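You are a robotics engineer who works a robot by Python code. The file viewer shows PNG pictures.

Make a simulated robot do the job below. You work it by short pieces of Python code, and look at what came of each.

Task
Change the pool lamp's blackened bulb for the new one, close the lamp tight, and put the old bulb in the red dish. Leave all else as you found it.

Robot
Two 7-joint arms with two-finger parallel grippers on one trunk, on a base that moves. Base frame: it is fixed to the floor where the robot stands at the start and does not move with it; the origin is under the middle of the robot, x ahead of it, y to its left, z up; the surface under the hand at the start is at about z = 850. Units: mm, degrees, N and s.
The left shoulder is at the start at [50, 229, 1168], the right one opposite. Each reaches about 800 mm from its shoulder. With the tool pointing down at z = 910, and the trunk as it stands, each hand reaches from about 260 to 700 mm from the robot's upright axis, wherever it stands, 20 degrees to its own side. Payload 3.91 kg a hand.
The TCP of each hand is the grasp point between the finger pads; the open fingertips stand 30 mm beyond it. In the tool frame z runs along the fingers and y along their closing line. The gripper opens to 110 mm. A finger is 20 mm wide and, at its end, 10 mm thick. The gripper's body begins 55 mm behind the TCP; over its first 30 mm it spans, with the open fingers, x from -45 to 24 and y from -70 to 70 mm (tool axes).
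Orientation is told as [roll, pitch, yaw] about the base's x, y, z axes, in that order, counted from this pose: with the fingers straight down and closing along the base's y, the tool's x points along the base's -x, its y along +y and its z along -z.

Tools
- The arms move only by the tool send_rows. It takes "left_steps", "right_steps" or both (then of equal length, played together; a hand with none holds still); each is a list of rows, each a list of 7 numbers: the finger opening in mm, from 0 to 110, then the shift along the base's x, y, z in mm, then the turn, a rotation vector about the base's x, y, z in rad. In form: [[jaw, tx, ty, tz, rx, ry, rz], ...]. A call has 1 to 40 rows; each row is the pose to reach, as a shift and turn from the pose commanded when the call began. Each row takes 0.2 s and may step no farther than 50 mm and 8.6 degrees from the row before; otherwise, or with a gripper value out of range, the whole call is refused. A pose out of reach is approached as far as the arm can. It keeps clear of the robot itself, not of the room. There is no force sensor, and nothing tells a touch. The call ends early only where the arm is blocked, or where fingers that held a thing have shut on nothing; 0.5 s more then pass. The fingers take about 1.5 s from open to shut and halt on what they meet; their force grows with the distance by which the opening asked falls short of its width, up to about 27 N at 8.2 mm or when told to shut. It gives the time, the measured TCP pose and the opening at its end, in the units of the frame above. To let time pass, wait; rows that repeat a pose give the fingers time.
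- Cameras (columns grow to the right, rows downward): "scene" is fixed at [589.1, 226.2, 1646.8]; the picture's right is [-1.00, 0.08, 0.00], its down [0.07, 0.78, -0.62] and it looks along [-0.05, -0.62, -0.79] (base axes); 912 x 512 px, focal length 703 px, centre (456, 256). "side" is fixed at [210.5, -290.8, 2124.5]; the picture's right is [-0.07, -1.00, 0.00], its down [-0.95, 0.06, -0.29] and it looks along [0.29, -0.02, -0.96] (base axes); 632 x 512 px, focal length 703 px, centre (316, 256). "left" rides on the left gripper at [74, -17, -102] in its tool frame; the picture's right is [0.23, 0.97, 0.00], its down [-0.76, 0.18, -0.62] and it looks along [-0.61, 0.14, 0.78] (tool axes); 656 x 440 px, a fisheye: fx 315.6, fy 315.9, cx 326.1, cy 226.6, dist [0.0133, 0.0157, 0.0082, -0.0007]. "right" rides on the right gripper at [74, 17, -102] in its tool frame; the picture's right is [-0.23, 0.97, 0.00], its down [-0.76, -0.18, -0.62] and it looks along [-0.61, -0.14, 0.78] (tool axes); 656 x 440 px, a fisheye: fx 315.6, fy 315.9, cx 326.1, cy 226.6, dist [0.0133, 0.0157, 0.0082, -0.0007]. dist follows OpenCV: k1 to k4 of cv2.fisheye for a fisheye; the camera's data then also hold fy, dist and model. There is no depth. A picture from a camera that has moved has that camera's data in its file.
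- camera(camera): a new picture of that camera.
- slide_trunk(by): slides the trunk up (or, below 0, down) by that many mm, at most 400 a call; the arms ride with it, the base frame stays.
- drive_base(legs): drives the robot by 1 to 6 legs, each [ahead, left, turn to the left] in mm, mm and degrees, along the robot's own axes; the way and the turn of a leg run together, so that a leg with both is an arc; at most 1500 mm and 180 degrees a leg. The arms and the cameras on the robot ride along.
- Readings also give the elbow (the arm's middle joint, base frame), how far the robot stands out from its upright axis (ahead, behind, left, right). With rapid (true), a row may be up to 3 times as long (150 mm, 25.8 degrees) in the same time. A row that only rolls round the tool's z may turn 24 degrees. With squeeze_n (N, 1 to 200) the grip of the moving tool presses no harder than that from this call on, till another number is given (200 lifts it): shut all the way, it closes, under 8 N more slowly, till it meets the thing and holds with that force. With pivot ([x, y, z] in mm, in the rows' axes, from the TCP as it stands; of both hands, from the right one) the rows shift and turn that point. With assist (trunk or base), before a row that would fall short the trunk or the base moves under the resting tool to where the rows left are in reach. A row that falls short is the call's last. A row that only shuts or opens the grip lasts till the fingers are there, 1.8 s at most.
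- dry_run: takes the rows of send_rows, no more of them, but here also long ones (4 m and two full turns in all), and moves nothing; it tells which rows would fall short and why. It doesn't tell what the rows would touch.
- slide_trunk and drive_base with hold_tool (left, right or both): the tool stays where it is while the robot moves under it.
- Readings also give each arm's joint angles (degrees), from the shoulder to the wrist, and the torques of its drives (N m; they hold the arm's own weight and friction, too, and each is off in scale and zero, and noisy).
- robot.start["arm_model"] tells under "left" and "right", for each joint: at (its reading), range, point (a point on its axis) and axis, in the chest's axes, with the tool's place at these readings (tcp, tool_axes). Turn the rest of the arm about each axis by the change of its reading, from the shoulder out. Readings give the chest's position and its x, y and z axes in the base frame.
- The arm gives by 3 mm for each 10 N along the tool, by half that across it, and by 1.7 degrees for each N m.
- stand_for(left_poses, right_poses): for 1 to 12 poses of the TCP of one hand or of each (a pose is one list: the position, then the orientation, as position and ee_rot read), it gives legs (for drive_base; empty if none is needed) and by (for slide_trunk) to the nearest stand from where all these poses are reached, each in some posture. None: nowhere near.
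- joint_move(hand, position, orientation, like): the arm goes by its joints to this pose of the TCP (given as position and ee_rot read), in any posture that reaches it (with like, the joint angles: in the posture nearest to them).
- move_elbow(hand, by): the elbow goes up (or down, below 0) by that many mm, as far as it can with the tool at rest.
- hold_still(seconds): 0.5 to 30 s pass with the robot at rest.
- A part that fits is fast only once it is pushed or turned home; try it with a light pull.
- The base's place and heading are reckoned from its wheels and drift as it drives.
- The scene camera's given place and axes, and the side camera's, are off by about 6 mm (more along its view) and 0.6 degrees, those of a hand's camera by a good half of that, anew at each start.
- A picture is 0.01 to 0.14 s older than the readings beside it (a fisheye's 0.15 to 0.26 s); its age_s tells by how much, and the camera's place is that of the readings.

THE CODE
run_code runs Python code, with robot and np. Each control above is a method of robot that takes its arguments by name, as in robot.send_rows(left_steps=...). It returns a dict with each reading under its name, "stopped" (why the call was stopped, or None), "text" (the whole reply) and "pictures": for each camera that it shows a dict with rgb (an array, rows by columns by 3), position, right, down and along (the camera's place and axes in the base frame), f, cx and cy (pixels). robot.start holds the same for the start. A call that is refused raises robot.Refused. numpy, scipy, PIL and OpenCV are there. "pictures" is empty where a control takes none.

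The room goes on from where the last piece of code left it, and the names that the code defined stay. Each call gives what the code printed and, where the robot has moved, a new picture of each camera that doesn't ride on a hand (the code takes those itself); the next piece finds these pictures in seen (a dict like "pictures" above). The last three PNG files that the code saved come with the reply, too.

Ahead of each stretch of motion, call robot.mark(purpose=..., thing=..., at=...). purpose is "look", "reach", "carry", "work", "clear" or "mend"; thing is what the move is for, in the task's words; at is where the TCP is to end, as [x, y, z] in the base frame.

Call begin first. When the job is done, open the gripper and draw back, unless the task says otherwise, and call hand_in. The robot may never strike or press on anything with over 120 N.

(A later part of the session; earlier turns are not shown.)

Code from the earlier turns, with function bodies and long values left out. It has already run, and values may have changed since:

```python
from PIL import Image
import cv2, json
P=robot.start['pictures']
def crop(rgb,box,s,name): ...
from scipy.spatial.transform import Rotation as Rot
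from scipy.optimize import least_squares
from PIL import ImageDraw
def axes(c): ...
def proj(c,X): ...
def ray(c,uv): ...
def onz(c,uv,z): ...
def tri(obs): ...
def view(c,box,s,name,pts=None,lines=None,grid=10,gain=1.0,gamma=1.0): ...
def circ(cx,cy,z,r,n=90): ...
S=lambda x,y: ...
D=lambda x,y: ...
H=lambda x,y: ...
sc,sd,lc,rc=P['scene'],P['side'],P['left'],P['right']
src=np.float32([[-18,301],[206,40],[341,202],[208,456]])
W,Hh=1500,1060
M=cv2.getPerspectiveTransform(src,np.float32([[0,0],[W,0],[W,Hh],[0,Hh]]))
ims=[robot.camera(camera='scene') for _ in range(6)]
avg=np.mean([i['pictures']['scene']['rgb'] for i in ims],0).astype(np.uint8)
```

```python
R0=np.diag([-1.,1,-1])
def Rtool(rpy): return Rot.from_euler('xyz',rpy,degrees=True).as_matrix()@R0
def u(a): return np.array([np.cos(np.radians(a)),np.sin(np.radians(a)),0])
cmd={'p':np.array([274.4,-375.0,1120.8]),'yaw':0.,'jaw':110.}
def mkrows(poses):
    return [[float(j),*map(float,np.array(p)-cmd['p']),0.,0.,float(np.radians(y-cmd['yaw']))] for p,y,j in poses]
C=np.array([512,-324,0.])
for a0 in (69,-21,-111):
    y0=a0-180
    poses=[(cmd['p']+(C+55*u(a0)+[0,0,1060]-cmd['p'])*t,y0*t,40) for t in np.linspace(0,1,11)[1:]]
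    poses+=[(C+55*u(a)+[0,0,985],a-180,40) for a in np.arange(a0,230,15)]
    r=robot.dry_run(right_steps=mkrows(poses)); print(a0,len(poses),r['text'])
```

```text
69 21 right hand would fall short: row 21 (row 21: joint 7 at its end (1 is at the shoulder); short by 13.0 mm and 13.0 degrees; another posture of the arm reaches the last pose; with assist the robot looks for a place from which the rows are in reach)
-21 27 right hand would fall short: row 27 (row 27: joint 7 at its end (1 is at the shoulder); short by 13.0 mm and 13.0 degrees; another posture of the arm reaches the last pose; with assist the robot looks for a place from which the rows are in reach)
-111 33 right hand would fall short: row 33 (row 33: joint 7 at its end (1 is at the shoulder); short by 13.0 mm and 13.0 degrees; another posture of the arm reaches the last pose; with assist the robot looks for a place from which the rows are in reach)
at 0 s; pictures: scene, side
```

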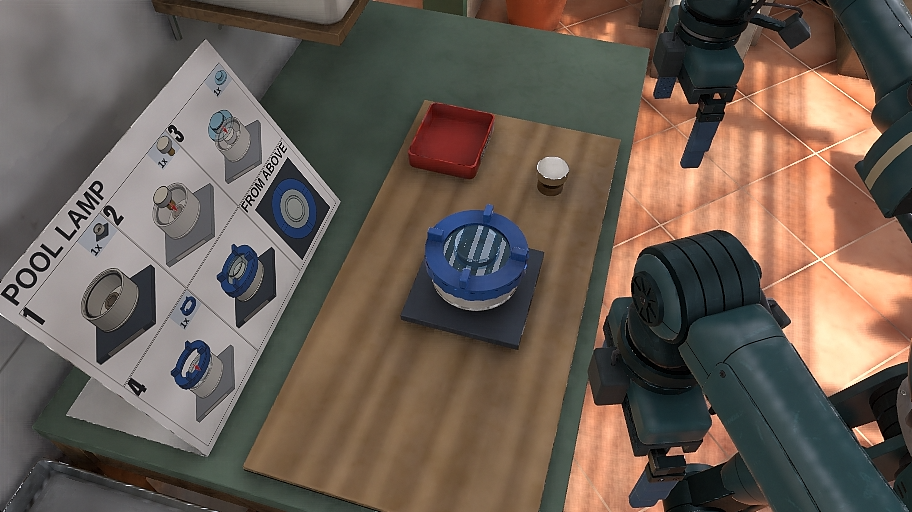

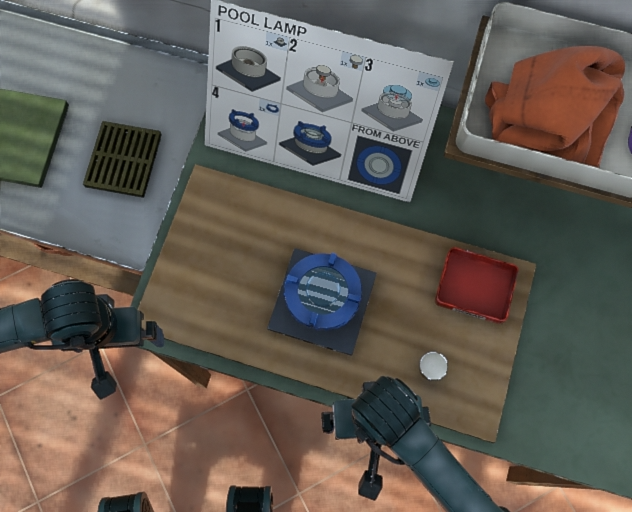

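```python
log=[]; shots=[]
def ease(t): return t*t*(3-2*t)*0.6+0.4*t
def seg(p1,y1,j1,p0=None,y0=None,j0=None,vmax=35,wmax=8.0,n=None,lin=False):
    p0=cmd['p'] if p0 is None else np.array(p0,float); y0=cmd['yaw'] if y0 is None else y0; j0=cmd['jaw'] if j0 is None else j0
    p1=np.array(p1,float); k=1 if lin else 1.3
    n=n or max(1,int(np.ceil(k*max(np.linalg.norm(p1-p0)/vmax,abs(y1-y0)/wmax))))
    return [(p0+(p1-p0)*s,y0+(y1-y0)*s,j0+(j1-j0)*s) for s in [(t if lin else ease(t)) for t in np.arange(1,n+1)/n]]
def go(poses,quiet=False,**kw):
    global last
    r=robot.send_rows(right_steps=mkrows(poses),**kw); last=r
    cmd['p']=np.array(poses[-1][0],float); cmd['yaw']=float(poses[-1][1]); cmd['jaw']=float(poses[-1][2])
    e=np.array(r['right_position'])-cmd['p']; ro=np.array(r['right_ee_rot'],float)
    log.append((dict(cmd),{k:v for k,v in r.items() if k!='pictures'}))
    print('t',r['time'],'stop',r['stopped'],'pos',np.array(r['right_position']),'err',e,'rot',ro,'yawerr',round((ro[2]-cmd['yaw']+180)%360-180,1),'jaw',r['right_gripper_width'])
    if not quiet: print('   q',np.array(r['right_joint angles']),'tau',list(map(float,r['right_joint torques'])),'chest',np.array(r['chest position']))
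    return r
def shot():
    c=robot.camera(camera='right')['pictures']['right']; c=dict(c)
    c['tcp']=np.array(last['right_position'],float); c['rpy']=np.array(last['right_ee_rot'],float); c['jaw']=last['right_gripper_width']; c['cmd']=dict(cmd)
    shots.append(c); return c
last=robot.start; s0=shot()
robot.mark(purpose='reach',thing="pool lamp's ring",at=[492,-375,985])
go(seg([400,-375,1085],-100,80,wmax=16)); s1=shot()
go(seg([470,-375,1055],-200,55,wmax=16)); s2=shot()
go(seg([492,-375,1028],-291,36,wmax=16)); s3=shot()
for s,n in zip((s1,s2,s3),'abc'): view(s,(0,0,656,440),2,n+'.png',grid=50,gain=1.4)
```

```text
Traceback (most recent call last):
  File "code6", line 24, in <module>
    go(seg([400,-375,1085],-100,80,wmax=16)); s1=shot()
    ~~^^^^^^^^^^^^^^^^^^^^^^^^^^^^^^^^^^^^^^
  File "code6", line 11, in go
    r=robot.send_rows(right_steps=mkrows(poses),**kw); last=r
Refused: row 2 steps farther than a row can; nothing moved
at 0 s; pictures: scene, side
```

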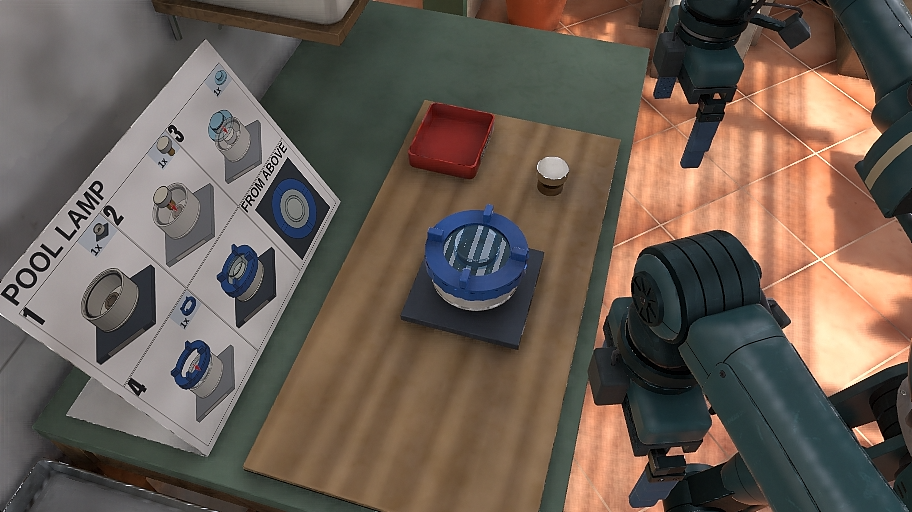

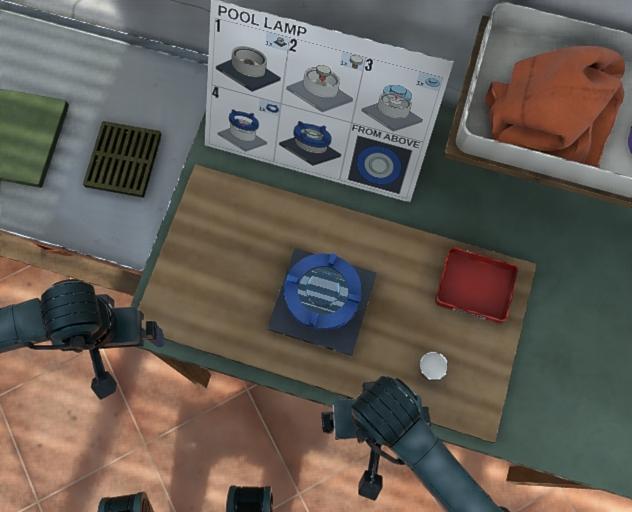

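```python
robot.mark(purpose='reach',thing="pool lamp's ring",at=[492,-375,985])
go(seg([400,-375,1085],-100,80,wmax=8.5)); s1=shot()
go(seg([470,-375,1055],-200,55,wmax=8.5)); s2=shot()
go(seg([492,-375,1028],-291,36,wmax=8.5)); s3=shot()
for s,n in zip((s1,s2,s3),'abc'): view(s,(0,0,656,440),2,n+'.png',grid=50,gain=1.4)
```

```text
t 4.0 stop None pos [ 398.9 -374.  1086. ] err [-1.1  1.   1. ] rot [   0.2   -0.1 -100.2] yawerr -0.2 jaw 78.8
   q [ 76.4  71.4 -53.4 107.7 -87.  113.9 -44.4] tau [9.81, 2.06, 8.07, 0.57, -0.12, -0.09, 0.13] chest [  -0.7    0.2 1169.9]
t 7.7 stop None pos [ 469.4 -375.5 1056.2] err [-0.6 -0.5  1.2] rot [  0.   -0.2 159.9] yawerr -0.1 jaw 55.1
   q [ 82.6  62.3 -65.9  92.3 -92.6 107.8  48.9] tau [13.32, 1.12, 8.47, 0.85, -0.15, -0.06, 0.11] chest [  -0.9   -0.5 1168. ]
t 11.0 stop None pos [ 491.6 -373.8 1029.3] err [-0.4  1.2  1.3] rot [ 0.   0.  69.1] yawerr 0.1 jaw 36.1
   q [ 78.5  59.  -64.3  87.7 -96.8 105.5 137.5] tau [14.59, 0.83, 8.25, 0.77, 0.02, 0.09, 0.13] chest [  -0.9   -0.5 1168. ]
at 11 s; pictures: scene, side, a.png, b.png, c.png
```

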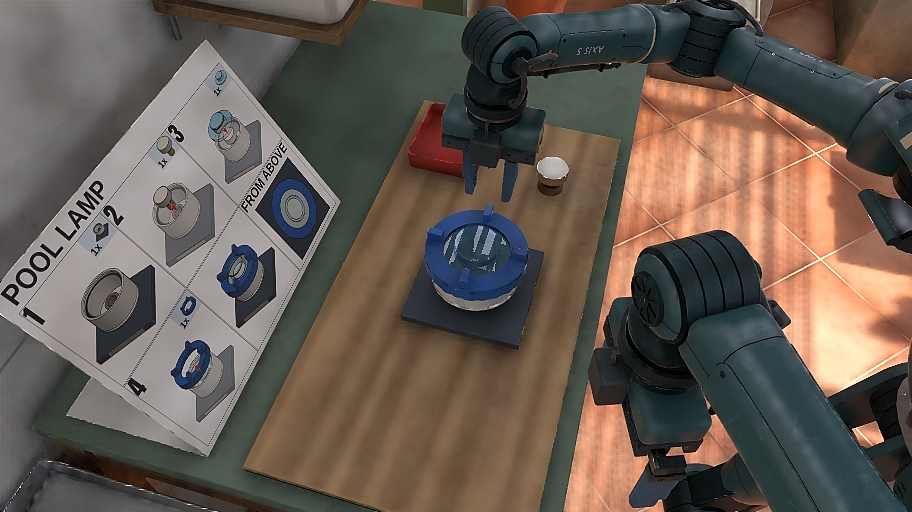

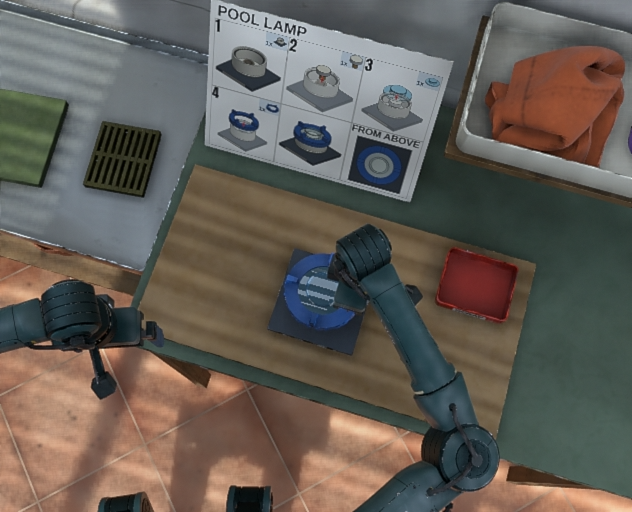

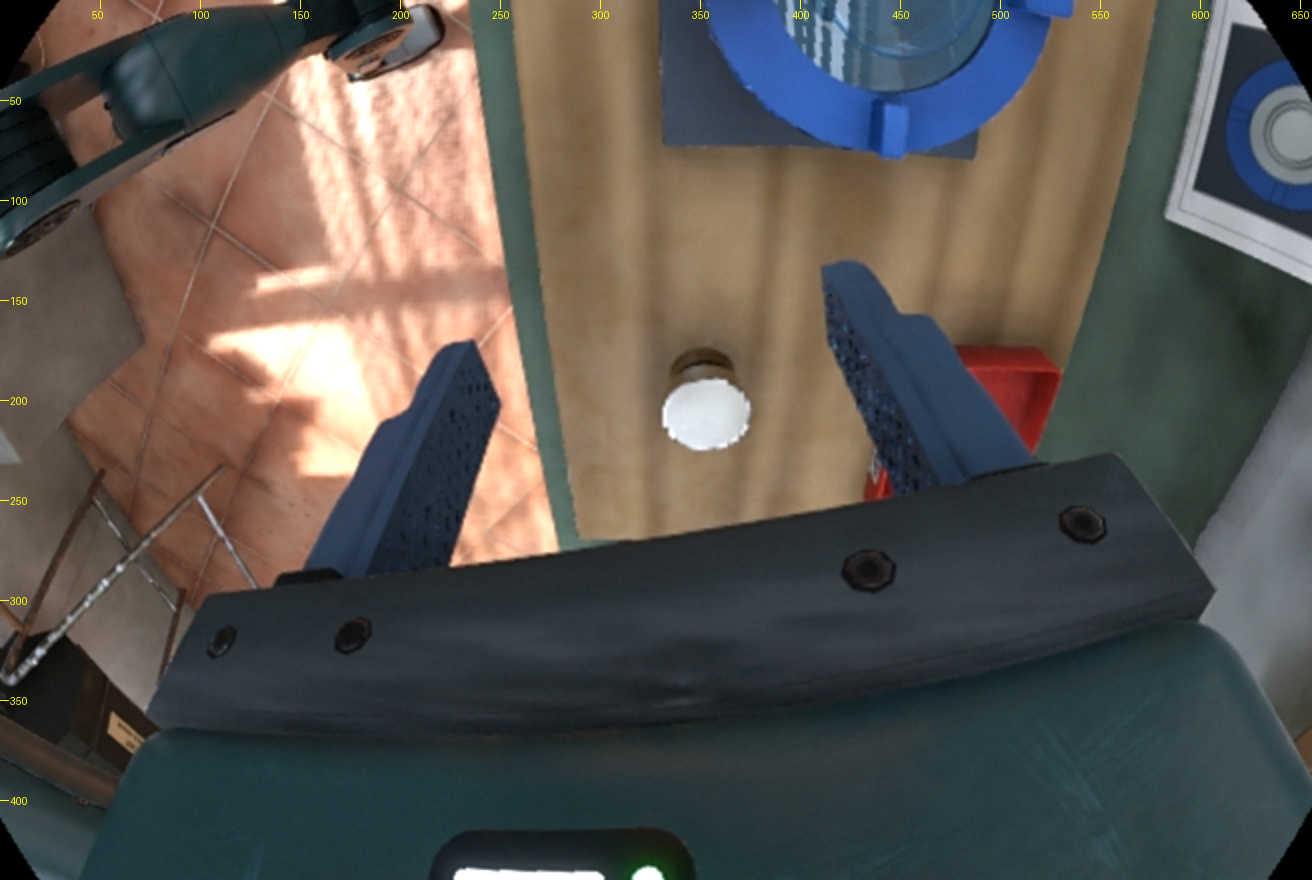

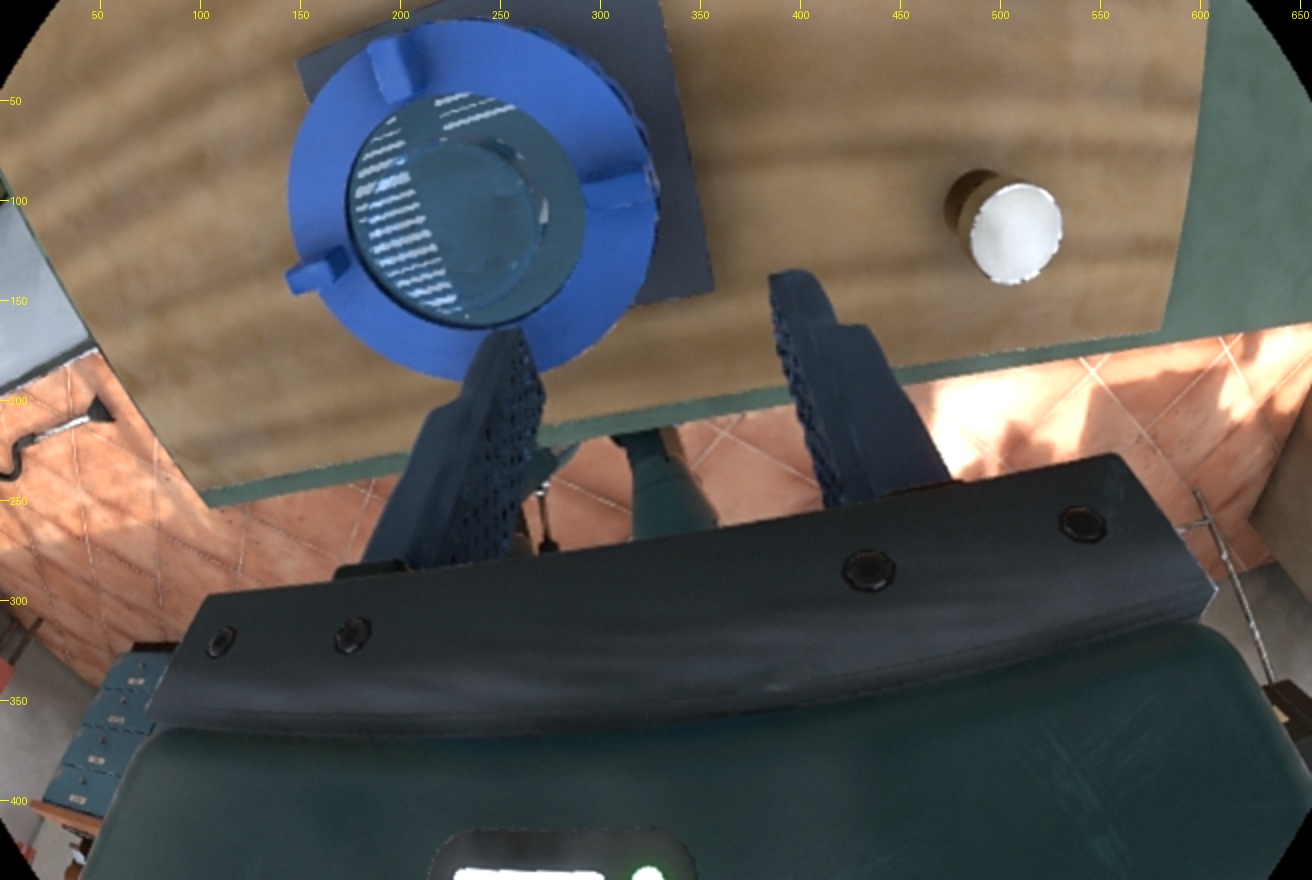

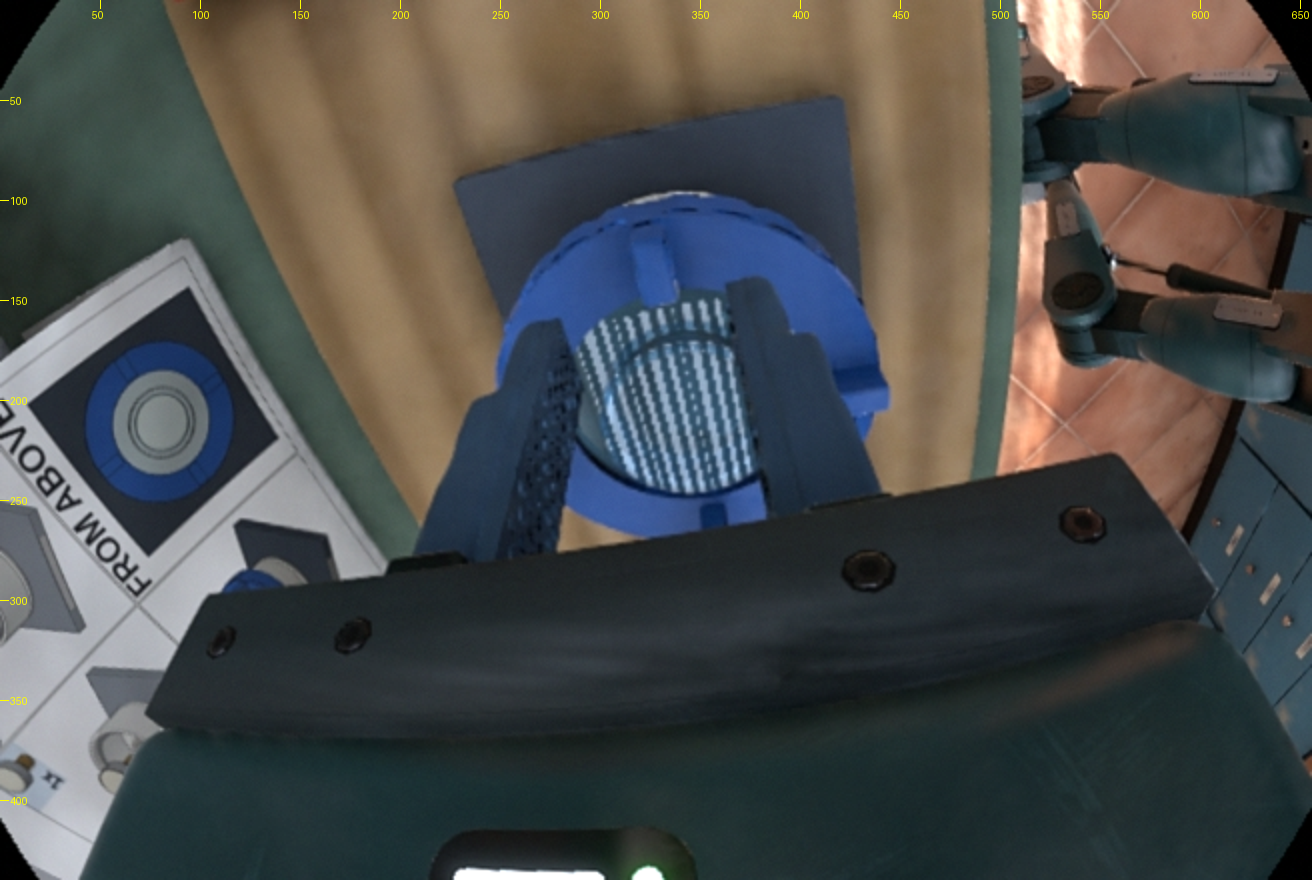

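```python
sc3=seen['scene']; sd3=seen['side']
V={'sc':sc,'sd':sd,'lc':lc,'s0':s0,'s1':s1,'s2':s2,'s3':s3}
obs=[('pNR','s1',331.5,72),('pFR','s1',488,79),('bNR','s1',289.5,269.5),('sh','s1',582.5,108.5),
('pFL','s2',148.5,31.5),('pNR','s2',356.5,145),('bNR','s2',581,164.5),('bNL','s2',99.5,245),
('pFR','s3',227,92.5),('pNR','s3',421,49),('sh','s3',93.5,119),
('pNR','s0',354.5,178.5),('bNR','s0',144.5,103.5),('bNL','s0',595.5,178.5),
('pFL','sc',401,315.3),('pNL','sc',518.5,345.5),('pNR','sc',544.2,252),('bNR','sc',620,139.5),('bFR','sc',425,99.7),('bFL','sc',243.5,467),('sh','sc',341,202),
('pFL','sd',294.3,248.3),('pFR','sd',376.5,272.5),('pNR','sd',352.3,354.3),('pNL','sd',267.7,328),('bFL','sd',194.5,165),('bFR','sd',535.5,263.5),('bNR','sd',495.5,440.5),('sh','sd',411,202),
('pNR','lc',39.3,51),('pNL','lc',138.5,102),('pFL','lc',112,197.7),('bNL','lc',344,147.5)]
def montage(items,name,w=12,s=8,cols=7):
    rows=(len(items)+cols-1)//cols; sz=2*w*s
    out=Image.new('RGB',(cols*sz,rows*sz)); d=ImageDraw.Draw(out)
    for i,(n,v,x,y) in enumerate(items):
        x0,y0=int(x)-w,int(y)-w
        a=np.array(Image.fromarray(V[v]['rgb']).crop((x0,y0,x0+2*w,y0+2*w))).astype(float); a=np.clip(a*230/np.percentile(a,99),0,255).astype(np.uint8)
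        ox,oy=(i%cols)*sz,(i//cols)*sz
        out.paste(Image.fromarray(a).resize((sz,sz),Image.BICUBIC),(ox,oy))
        px,py=ox+(x-x0)*s,oy+(y-y0)*s
        d.line([(px-6,py),(px+6,py)],fill='red');d.line([(px,py-6),(px,py+6)],fill='red'); d.text((ox+2,oy+2),f'{i} {n} {v}',fill='yellow'); d.rectangle((ox,oy,ox+sz,oy+sz),outline='black')
    out.save(name)
montage(obs,'a.png')
for s in (s0,s1,s2,s3):
    R=Rtool(s['rpy']); print(R.T@(s['position']-s['tcp']), np.round(axes(s)@R*1000))
def toolpts(s,L): return s['tcp']+np.array(L,float)@Rtool(s['rpy']).T
def fingers(s):
    h=s['jaw']/2
    return [toolpts(s,[[10,g*h,-30],[10,g*h,30],[-10,g*h,30],[-10,g*h,-30]]) for g in (1,-1)]
view(s3,(200,80,460,290),5,'b.png',lines=fingers(s3),gain=1.8)
view(sc3,(440,130,550,240),10,'c.png',lines=fingers(s3),gain=1.4)
```

```text
[  74.3   17.6 -102.8] [[-228.  974.   -1.]
 [-761. -179. -623.]
 [-607. -141.  782.]]
[  73.    16.3 -101.6] [[-226.  974.    1.]
 [-762. -176. -623.]
 [-607. -142.  782.]]
[  74.3   15.5 -100.2] [[-225.  974.    1.]
 [-761. -175. -625.]
 [-609. -141.  781.]]
[  74.2   17.8 -102.9] [[-229.  973.   -1.]
 [-760. -180. -624.]
 [-608. -142.  781.]]
at 11 s; pictures: a.png, b.png, c.png
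```

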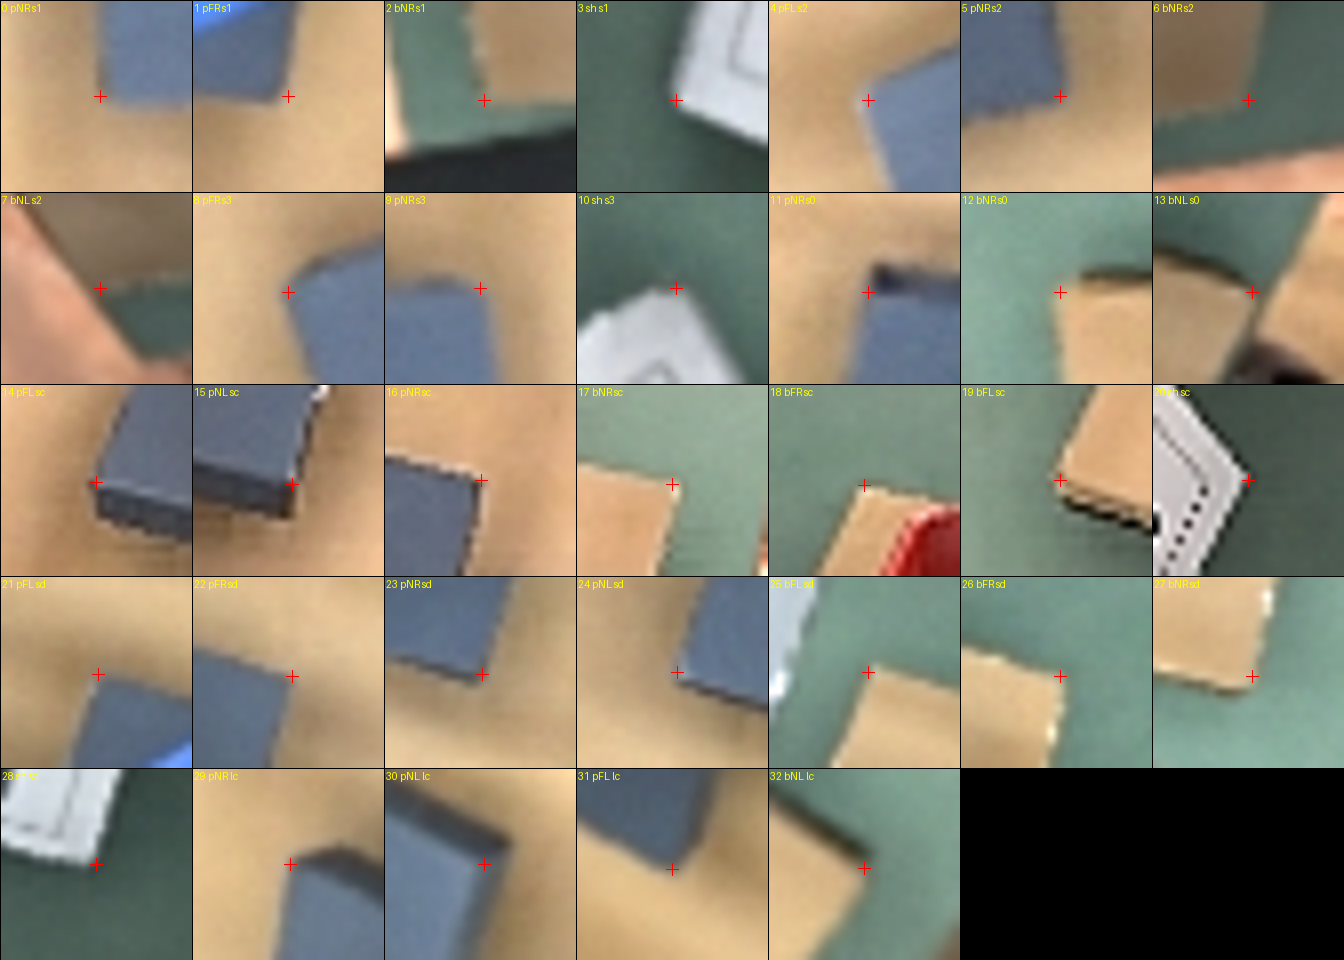

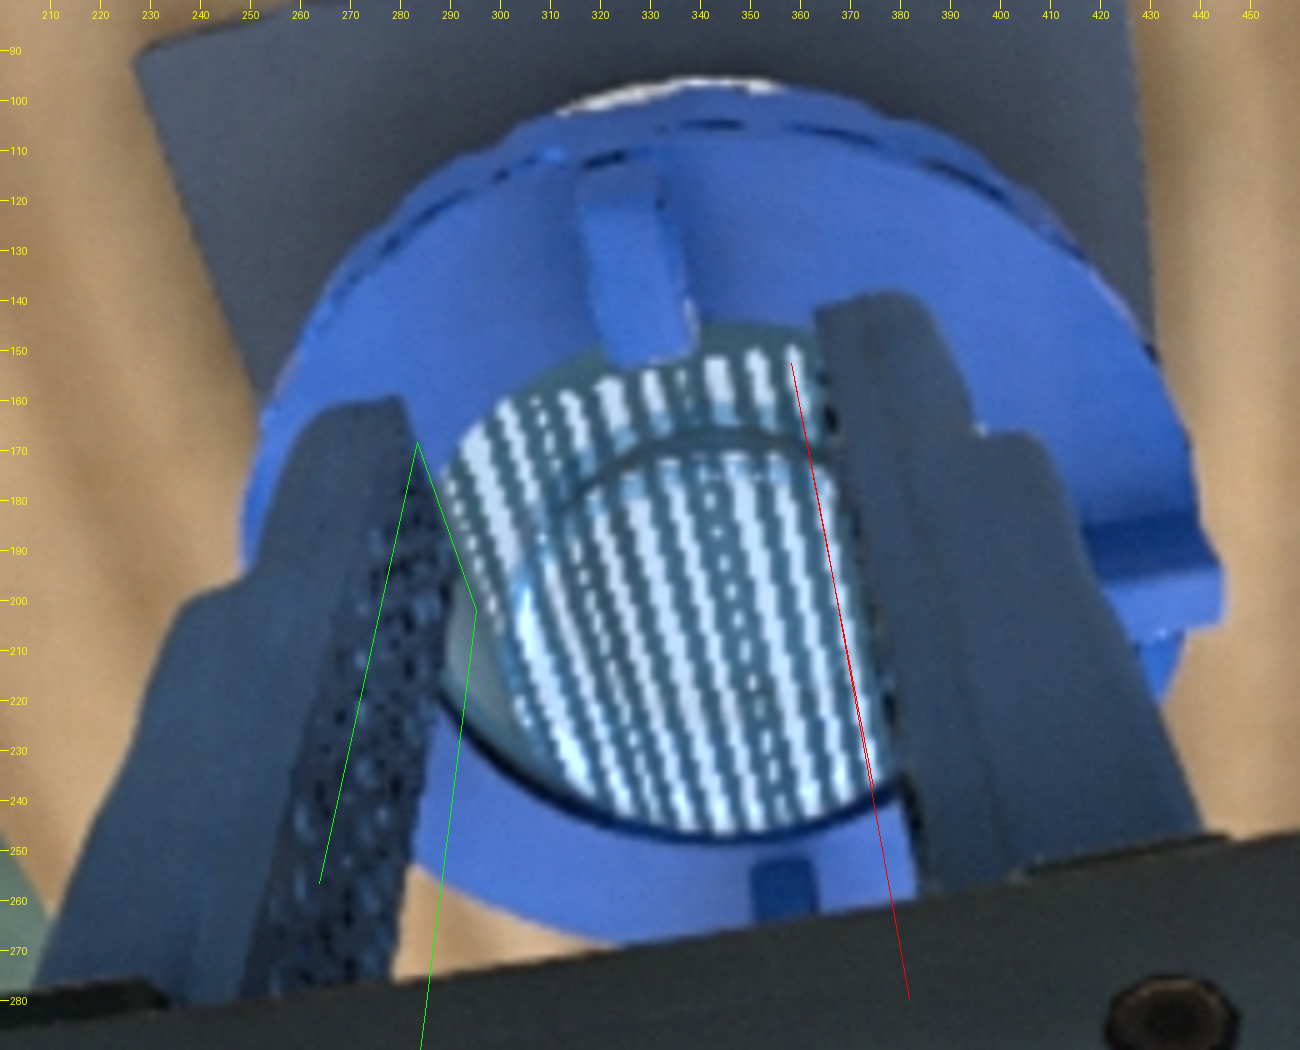

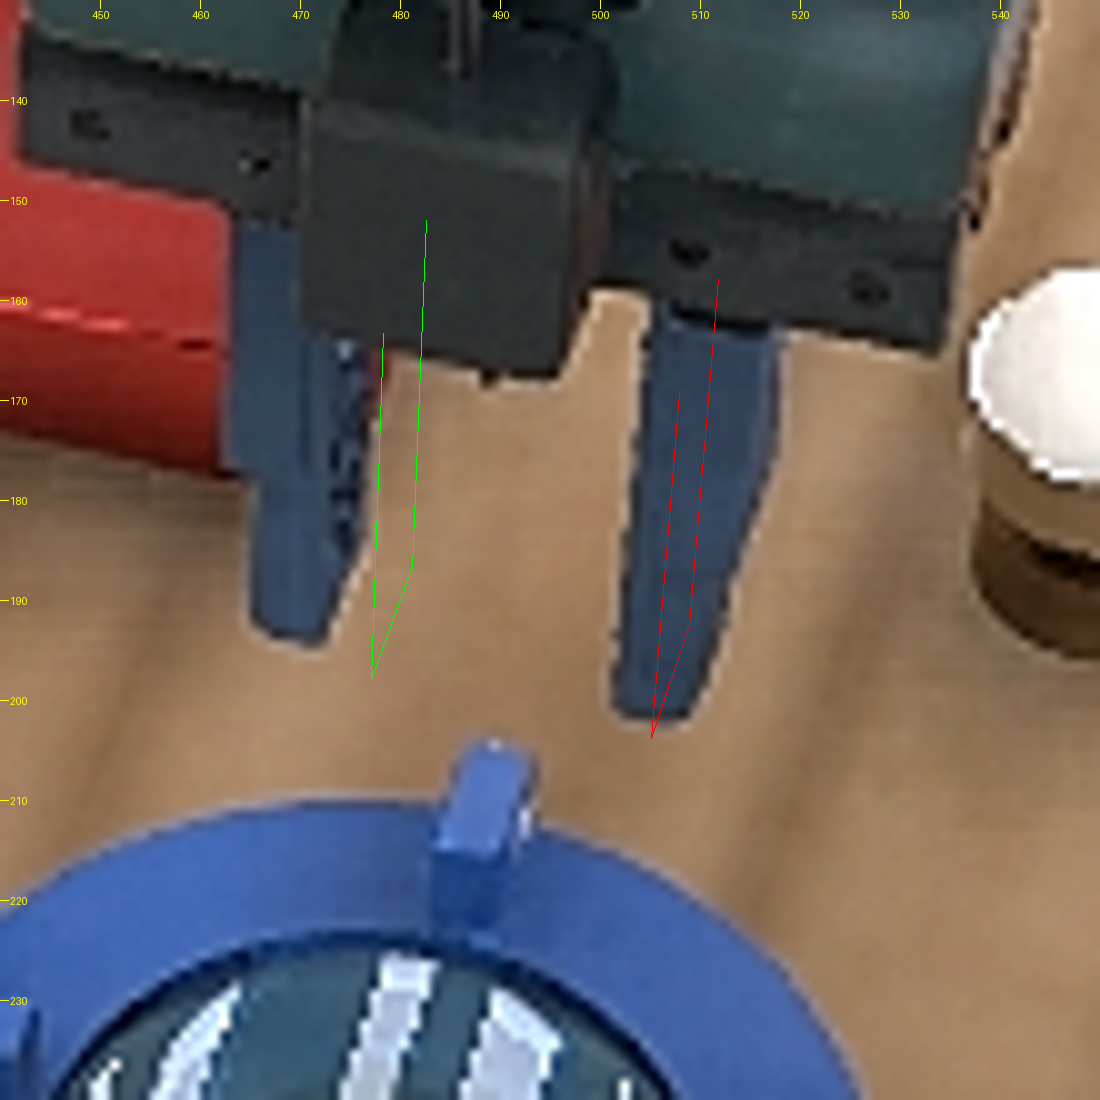

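```python
A0=np.array([[-.228,.9737,0],[-.7612,-.1783,-.6235],[-.6071,-.1422,.7818]]); U_,_,Vt_=np.linalg.svd(A0); A0=U_@Vt_
t0=np.array([74.,17,-102])
def toolpose(s,free=True):
    Rc=axes(s).T@A0; Rr=Rtool(s['rpy']); Rs=[Rc,Rr]+([Rtool([0,0,s['cmd']['yaw']])] if free else [])
    R=Rot.from_matrix(np.array(Rs)).mean().as_matrix()
    ps=[s['position']-Rc@t0,s['tcp']]+([s['cmd']['p']] if free else [])
    return np.mean(ps,0),R
def mk(c,pos,A):
    d=dict(c); d['position']=pos; d['right'],d['down'],d['along']=A; return d
def handcam(s,he,dp=np.zeros(6),free=True,pose=None):
    p,R=pose or toolpose(s,free); p=p+dp[:3]; R=Rot.from_rotvec(np.radians(dp[3:])).as_matrix()@R
    d=mk(s,p+R@(t0+he[:3]),A0@Rot.from_rotvec(np.radians(he[3:])).as_matrix().T@R.T); d['P']=p; d['R']=R; return d
def fixcam(c,e): return mk(c,np.array(c['position'])+e[:3],axes(c)@Rot.from_rotvec(np.radians(e[3:])).as_matrix().T)
for s in (s0,s1,s2,s3): s['tp']=toolpose(s); print(s['position']-axes(s).T@A0@t0-s['cmd']['p'],s['tcp']-s['cmd']['p'])
corr={0:(.2,1.5),1:(-1,.8),2:(0,.5),3:(-.7,0),4:(-1.2,-.7),5:(1.2,.5),6:(0,.7),7:(0,1),8:(-.5,-.5),9:(.5,-1),10:(.8,0),12:(-.5,-1),13:(1,-.3),17:(1,0),19:(0,-.6),25:(.5,-.5),26:(.7,0),27:(0,1.5),30:(0,-.7),32:(.5,-.3)}
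obs2=[(n,v,x+corr.get(i,(0,0))[0],y+corr.get(i,(0,0))[1]) for i,(n,v,x,y) in enumerate(obs)]
obs2+=[('bulb','s0',239.5,189),('bulb','s1',353,207),('bulb','s2',507.7,116.7),('bulb','sc',552.9,168),('bulb','sd',433.6,365.8)]
b3=lambda x,y:(200+x/5,80+y/5); a7=lambda x,y:(400+x/7,190+y/7); d9=lambda x,y:(262+x/9,240+y/9); l6=lambda x,y:(x/6,40+y/6)
obs2+=[('lug2','s3',*b3(637,283)),('lug3','s3',*b3(1146,607)),('lug2','sc',488.4,210),('lug1','sc',*a7(250,283)),('lug0','sc',*a7(455,588)),('lug3','sc',*a7(838,425)),
 ('lug1','sd',*d9(636,162)),('lug0','sd',*d9(272,346)),('lug2','sd',*d9(830,520)),('lug3','sd',*d9(469,700)),('lug1','s2',*H(390,70)),('lug0','s2',*H(311,277)),('lug2','s2',*H(617,192)),('lug2','s1',*H(894,131))]
edges=[('ro','s2',[H(*p) for p in [(288,190),(296,135),(320,85),(350,57),(345,325),(390,362),(440,379),(580,357),(620,322),(650,255)]]),
('ri','s2',[H(*p) for p in [(346,200),(356,150),(380,115),(460,93),(520,108),(560,145),(585,225),(570,275),(530,315),(480,329),(420,316),(375,277)]]),
('ri','s3',[b3(*p) for p in [(500,397),(560,358),(750,321),(800,324),(445,710),(520,781),(620,829),(730,845),(820,830),(890,797)]]),
('ro','s3',[b3(*p) for p in [(420,868),(520,918),(600,940),(239,520),(1197,490),(1175,680),(750,136),(900,160),(440,220)]]),
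('ro','s1',[H(*p) for p in [(745,85),(790,127),(840,149),(940,148),(990,117),(1030,62)]]),
('ri','s1',[H(*p) for p in [(792,30),(825,73),(860,90),(930,85),(970,52),(990,15)]]),
('ro','sc',[a7(*p) for p in [(176,420),(300,213),(400,162),(530,140),(700,174),(800,237),(875,330),(530,709),(700,677),(350,665),(230,570)]]),
('ri','sc',[a7(*p) for p in [(303,420),(350,305),(440,247),(530,231),(680,267),(750,332),(540,602),(660,577),(740,515),(350,535)]])]
fing=[(110,[10,-1],208.8,177),(110,[-10,-1],223.6,208),(110,[10,1],444.5,129),(110,[-10,1],445.5,167),(78.8,[10,-1],236.5,170),(78.8,[-10,-1],250,201.5),(78.8,[10,1],410.5,134),(55.1,[10,-1],260.5,164.5),(55.1,[-10,-1],272.5,196.5),(55.1,[10,1],384,138),(36.1,[10,-1],280,158.8),(36.1,[10,1],362.6,142)]
par={'he':np.zeros(6),'sc':np.zeros(6),'sd':np.zeros(6),'lc':np.zeros(6),'s0':np.zeros(6),'s1':np.zeros(6),'s2':np.zeros(6),'s3':np.zeros(6),
 'lamp':np.array([512,-324,-21,877,80,955,66,43,969,55,-21.]),'bulb':np.array([376,-510,896.]),'sh':np.array([700,-500,900.]),'board':np.array([240,-620,560,-740,780,-120,480,0,866.]),'f':np.zeros(3)}
def unpack(x):
    o={};i=0
    for k,v in par.items(): o[k]=x[i:i+len(v)]; i+=len(v)
    return o
def cams(q):
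    return {k:(fixcam(V[k],q[k]) if k in('sc','sd','lc') else handcam(V[k],q['he'],q[k],pose=V[k]['tp'])) for k in V if k in q}
def model(q):
    cx,cy,a,zp,hp,zr,ro,ri,zl,rl,al=q['lamp']; c=np.array([cx,cy,0]); f,l=u(a),u(a+90); Z=np.array([0,0,1.]); b=q['board']
    m={'pFL':c+hp*(f+l)+zp*Z,'pFR':c+hp*(f-l)+zp*Z,'pNL':c+hp*(-f+l)+zp*Z,'pNR':c+hp*(-f-l)+zp*Z,'bulb':q['bulb'],'sh':q['sh']}
    for i,n in enumerate(['bNR','bFR','bFL','bNL']): m[n]=np.array([b[2*i],b[2*i+1],b[8]])
    for i in range(4): m[f'lug{i}']=c+rl*u(al+90-90*i)+zl*Z
    return m,{'ro':(cx,cy,zr,ro),'ri':(cx,cy,zr,ri)}
def circres(c,pts,ci):
    out=[]
    for p in pts:
        X=onz(c,p,ci[2]); d=X[:2]-ci[:2]; a=np.arctan2(d[1],d[0])
        Y=proj(c,[[ci[0]+ci[3]*np.cos(a+e),ci[1]+ci[3]*np.sin(a+e),ci[2]] for e in(0,.01)]); t=Y[1]-Y[0]; t/=np.linalg.norm(t); w=np.array(p)-Y[0]
        out.append(t[0]*w[1]-t[1]*w[0])
    return out
def res(x,show=False):
    q=unpack(x); cs=cams(q); m,ci=model(q); r=[]
    for n,v,a,b in obs2:
        e=proj(cs[v],m[n])[0]-[a,b]; r+=list(e/(1.5 if n=='sh' or n[:3]=='lug' else .7))
        if show and np.abs(e).max()>1.2: print(n,v,e)
    for n,v,pts in edges:
        e=np.array(circres(cs[v],pts,np.array(ci[n]))); r+=list(e/.8)
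        if show: print(n,v,e)
    tc=handcam(s0,q['he'],pose=(np.zeros(3),np.eye(3)))
    for j,(fx,g),a,b in fing:
        e=proj(tc,[fx+np.sign(fx)*q['f'][0],g*(j/2+q['f'][1]),30+q['f'][2]])[0]-[a,b]; r+=list(e/1.2)
        if show: print('f',j,e)
    for g,uv in ((-1,(472.3,195)),(1,(501,201))):
        e=proj(cs['sc'],cs['s3']['P']+cs['s3']['R']@[-10,g*18,30])[0]-uv; r+=list(e/.8)
        if show: print('fs',e)
    r+=list(q['he']/[3.5,3.5,3.5,.35,.35,.35])+list(q['lc']/[3.5,3.5,3.5,.4,.4,.4])+list(q['f']/.7)
    for k in('sc','sd'): r+=list(q[k]/[7,7,9,.6,.6,.6])
    for k in cs:
        if k not in('sc','sd','lc'): r+=list(q[k]/[.5,.5,.5,.1,.1,.1])
    return np.array(r)
sol=least_squares(res,np.concatenate(list(par.values())),loss='soft_l1',f_scale=2,max_nfev=25)
Q=unpack(sol.x); res(sol.x,True); sig=unpack(np.sqrt(np.diag(np.linalg.pinv(sol.jac.T@sol.jac))))
np.set_printoptions(precision=2)
for k in Q: print(k,Q[k],sig[k])
```

```text
[-0.3  0.7  0.8] [0. 0. 0.]
[-1.9  0.2  0.5] [-1.1  1.   1. ]
[-0.   0.7 -0.5] [-0.6 -0.5  1.2]
[-1.2  1.3  2.3] [-0.4  1.2  1.3]
sh sd [-1.4  0.1]
lug2 s2 [-1.3 -0.1]
ro s2 [-0.5  0.2  1.3  0.3 -0.4  1.3  0.5  1.   1.1 -0.9]
ri s2 [-0.4  1.3  3.  -0.2  0.4 -0.4 -0.2 -0.   0.4  0.1 -0.6 -2. ]
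ri s3 [ 0.8  0.5 -0.4  0.2  0.3 -0.6 -0.3  0.4  0.3 -0.5]
ro s3 [ 0.2  0.3  0.2  0.2 -0.6  0.7 -0.5 -0.2 -0.7]
ro s1 [-0.8  0.6  0.7  1.2 -0.5 -2.1]
ri s1 [-3.3  0.1  0.6 -0.2 -1.8 -1.6]
ro sc [-0.2 -1.  -0.5 -0.1 -0.2 -0.5 -0.4 -0.1 -0.8 -0.1 -0.1]
ri sc [ 0.1 -0.1  0.2  0.4  0.8  0.9  0.2  0.1  0.1  1.1]
f 110 [-0.6  0.1]
f 110 [-0.5 -0.1]
f 110 [-0.3 -0.6]
f 110 [ 0.2 -1.7]
f 78.8 [ 0.4 -0.3]
f 78.8 [0.7 0.4]
f 78.8 [-0.3 -0.3]
f 55.1 [-0.3 -0.6]
f 55.1 [0.5 0.7]
f 55.1 [-0.3  0.2]
f 36.1 [-0.1  0.5]
f 36.1 [-0.4  0.1]
fs [ 0.6 -0.1]
fs [-0.5 -0.1]
he [-8.4  -0.37  4.77  0.42  0.1  -0.14] [0.55 0.36 0.89 0.09 0.14 0.15]
sc [-2.45  5.02  7.25  0.37  0.37  0.21] [3.22 3.15 4.15 0.21 0.2  0.19]
sd [ 1.21  0.29 -3.24 -0.03  0.01 -0.06] [5.45 5.45 4.84 0.24 0.25 0.2 ]
lc [-1.85 -0.69 -3.89  0.27  0.27  0.01] [2.1  2.31 2.28 0.29 0.3  0.22]
s0 [-0.06  0.09  0.17  0.01  0.01  0.03] [0.47 0.47 0.47 0.09 0.09 0.09]
s1 [ 0.51 -0.38  0.6  -0.02 -0.11 -0.05] [0.46 0.45 0.55 0.09 0.11 0.09]
s2 [-0.41  0.32 -0.58  0.06 -0.01 -0.01] [0.42 0.39 0.46 0.09 0.09 0.08]
s3 [ 0.03 -0.06 -0.13 -0.03 -0.04  0.01] [0.4  0.39 0.42 0.1  0.1  0.09]
lamp [ 510.11 -323.63  -21.02  875.38   79.4   948.99   66.4    42.81  964.67
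   54.76  -21.24] [0.46 0.46 0.19 1.23 0.34 0.91 0.31 0.22 1.12 0.44 0.42]
bulb [ 375.3  -506.69  900.39] [0.7  0.83 1.48]
sh [ 697.88 -505.24  853.28] [2.47 1.97 3.28]
board [ 241.26 -605.01  557.24 -727.61  801.71  -94.18  485.44   29.14  859.58] [1.14 1.32 1.63 2.1  2.06 1.92 1.38 1.93 1.67]
f [-0.65  0.62 -0.36] [0.21 0.27 0.67]
at 11 s; pictures: none, as the robot has not moved
```

```python
np.set_printoptions(precision=1)
HE=Q['he'].copy(); C=np.array([510.1,-323.6,0]); RL=54.8; Z=np.array([0,0,1.])
def lugpose(a,z,j,c=None): return ((C if c is None else c)+RL*u(a)+z*Z,a-180,j)
def ringlines(c,z,a):
    L=[circ(c[0],c[1],z,66.4),circ(c[0],c[1],z,42.8)]
    for i in range(4):
        e,t=u(a+90*i),u(a+90*i+90); L.append(np.array([np.array([c[0],c[1],z+16])+r*e+w*t for r,w in((44.8,-4.5),(64.8,-4.5),(64.8,4.5),(44.8,4.5),(44.8,-4.5))]))
    return L
robot.mark(purpose='reach',thing="pool lamp's ring",at=list(map(float,lugpose(-111.1,982,30)[0])))
go(seg(*lugpose(-111.1,982,28),n=5)); s4=shot()
view(handcam(s4,HE),(150,40,520,300),4,'a.png',lines=ringlines(C,949,-111.1),gain=1.7)
view(fixcam(robot.camera(camera='scene')['pictures']['scene'],Q['sc']),(410,170,550,320),8,'b.png',lines=ringlines(C,949,-111.1),gain=1.4)
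```

```text
t 12.4 stop None pos [ 489.2 -376.2  982. ] err [-1.2 -1.5  0. ] rot [ 0.   0.  69.2] yawerr 0.3 jaw 27.6
   q [ 74.3  60.4 -67.2  88.9 -97.9  98.8 137.3] tau [13.48, 2.34, 8.68, 1.27, -0.15, 0.0, 0.16] chest [   0.3    1.5 1169.4]
at 12 s; pictures: scene, side, a.png, b.png
```

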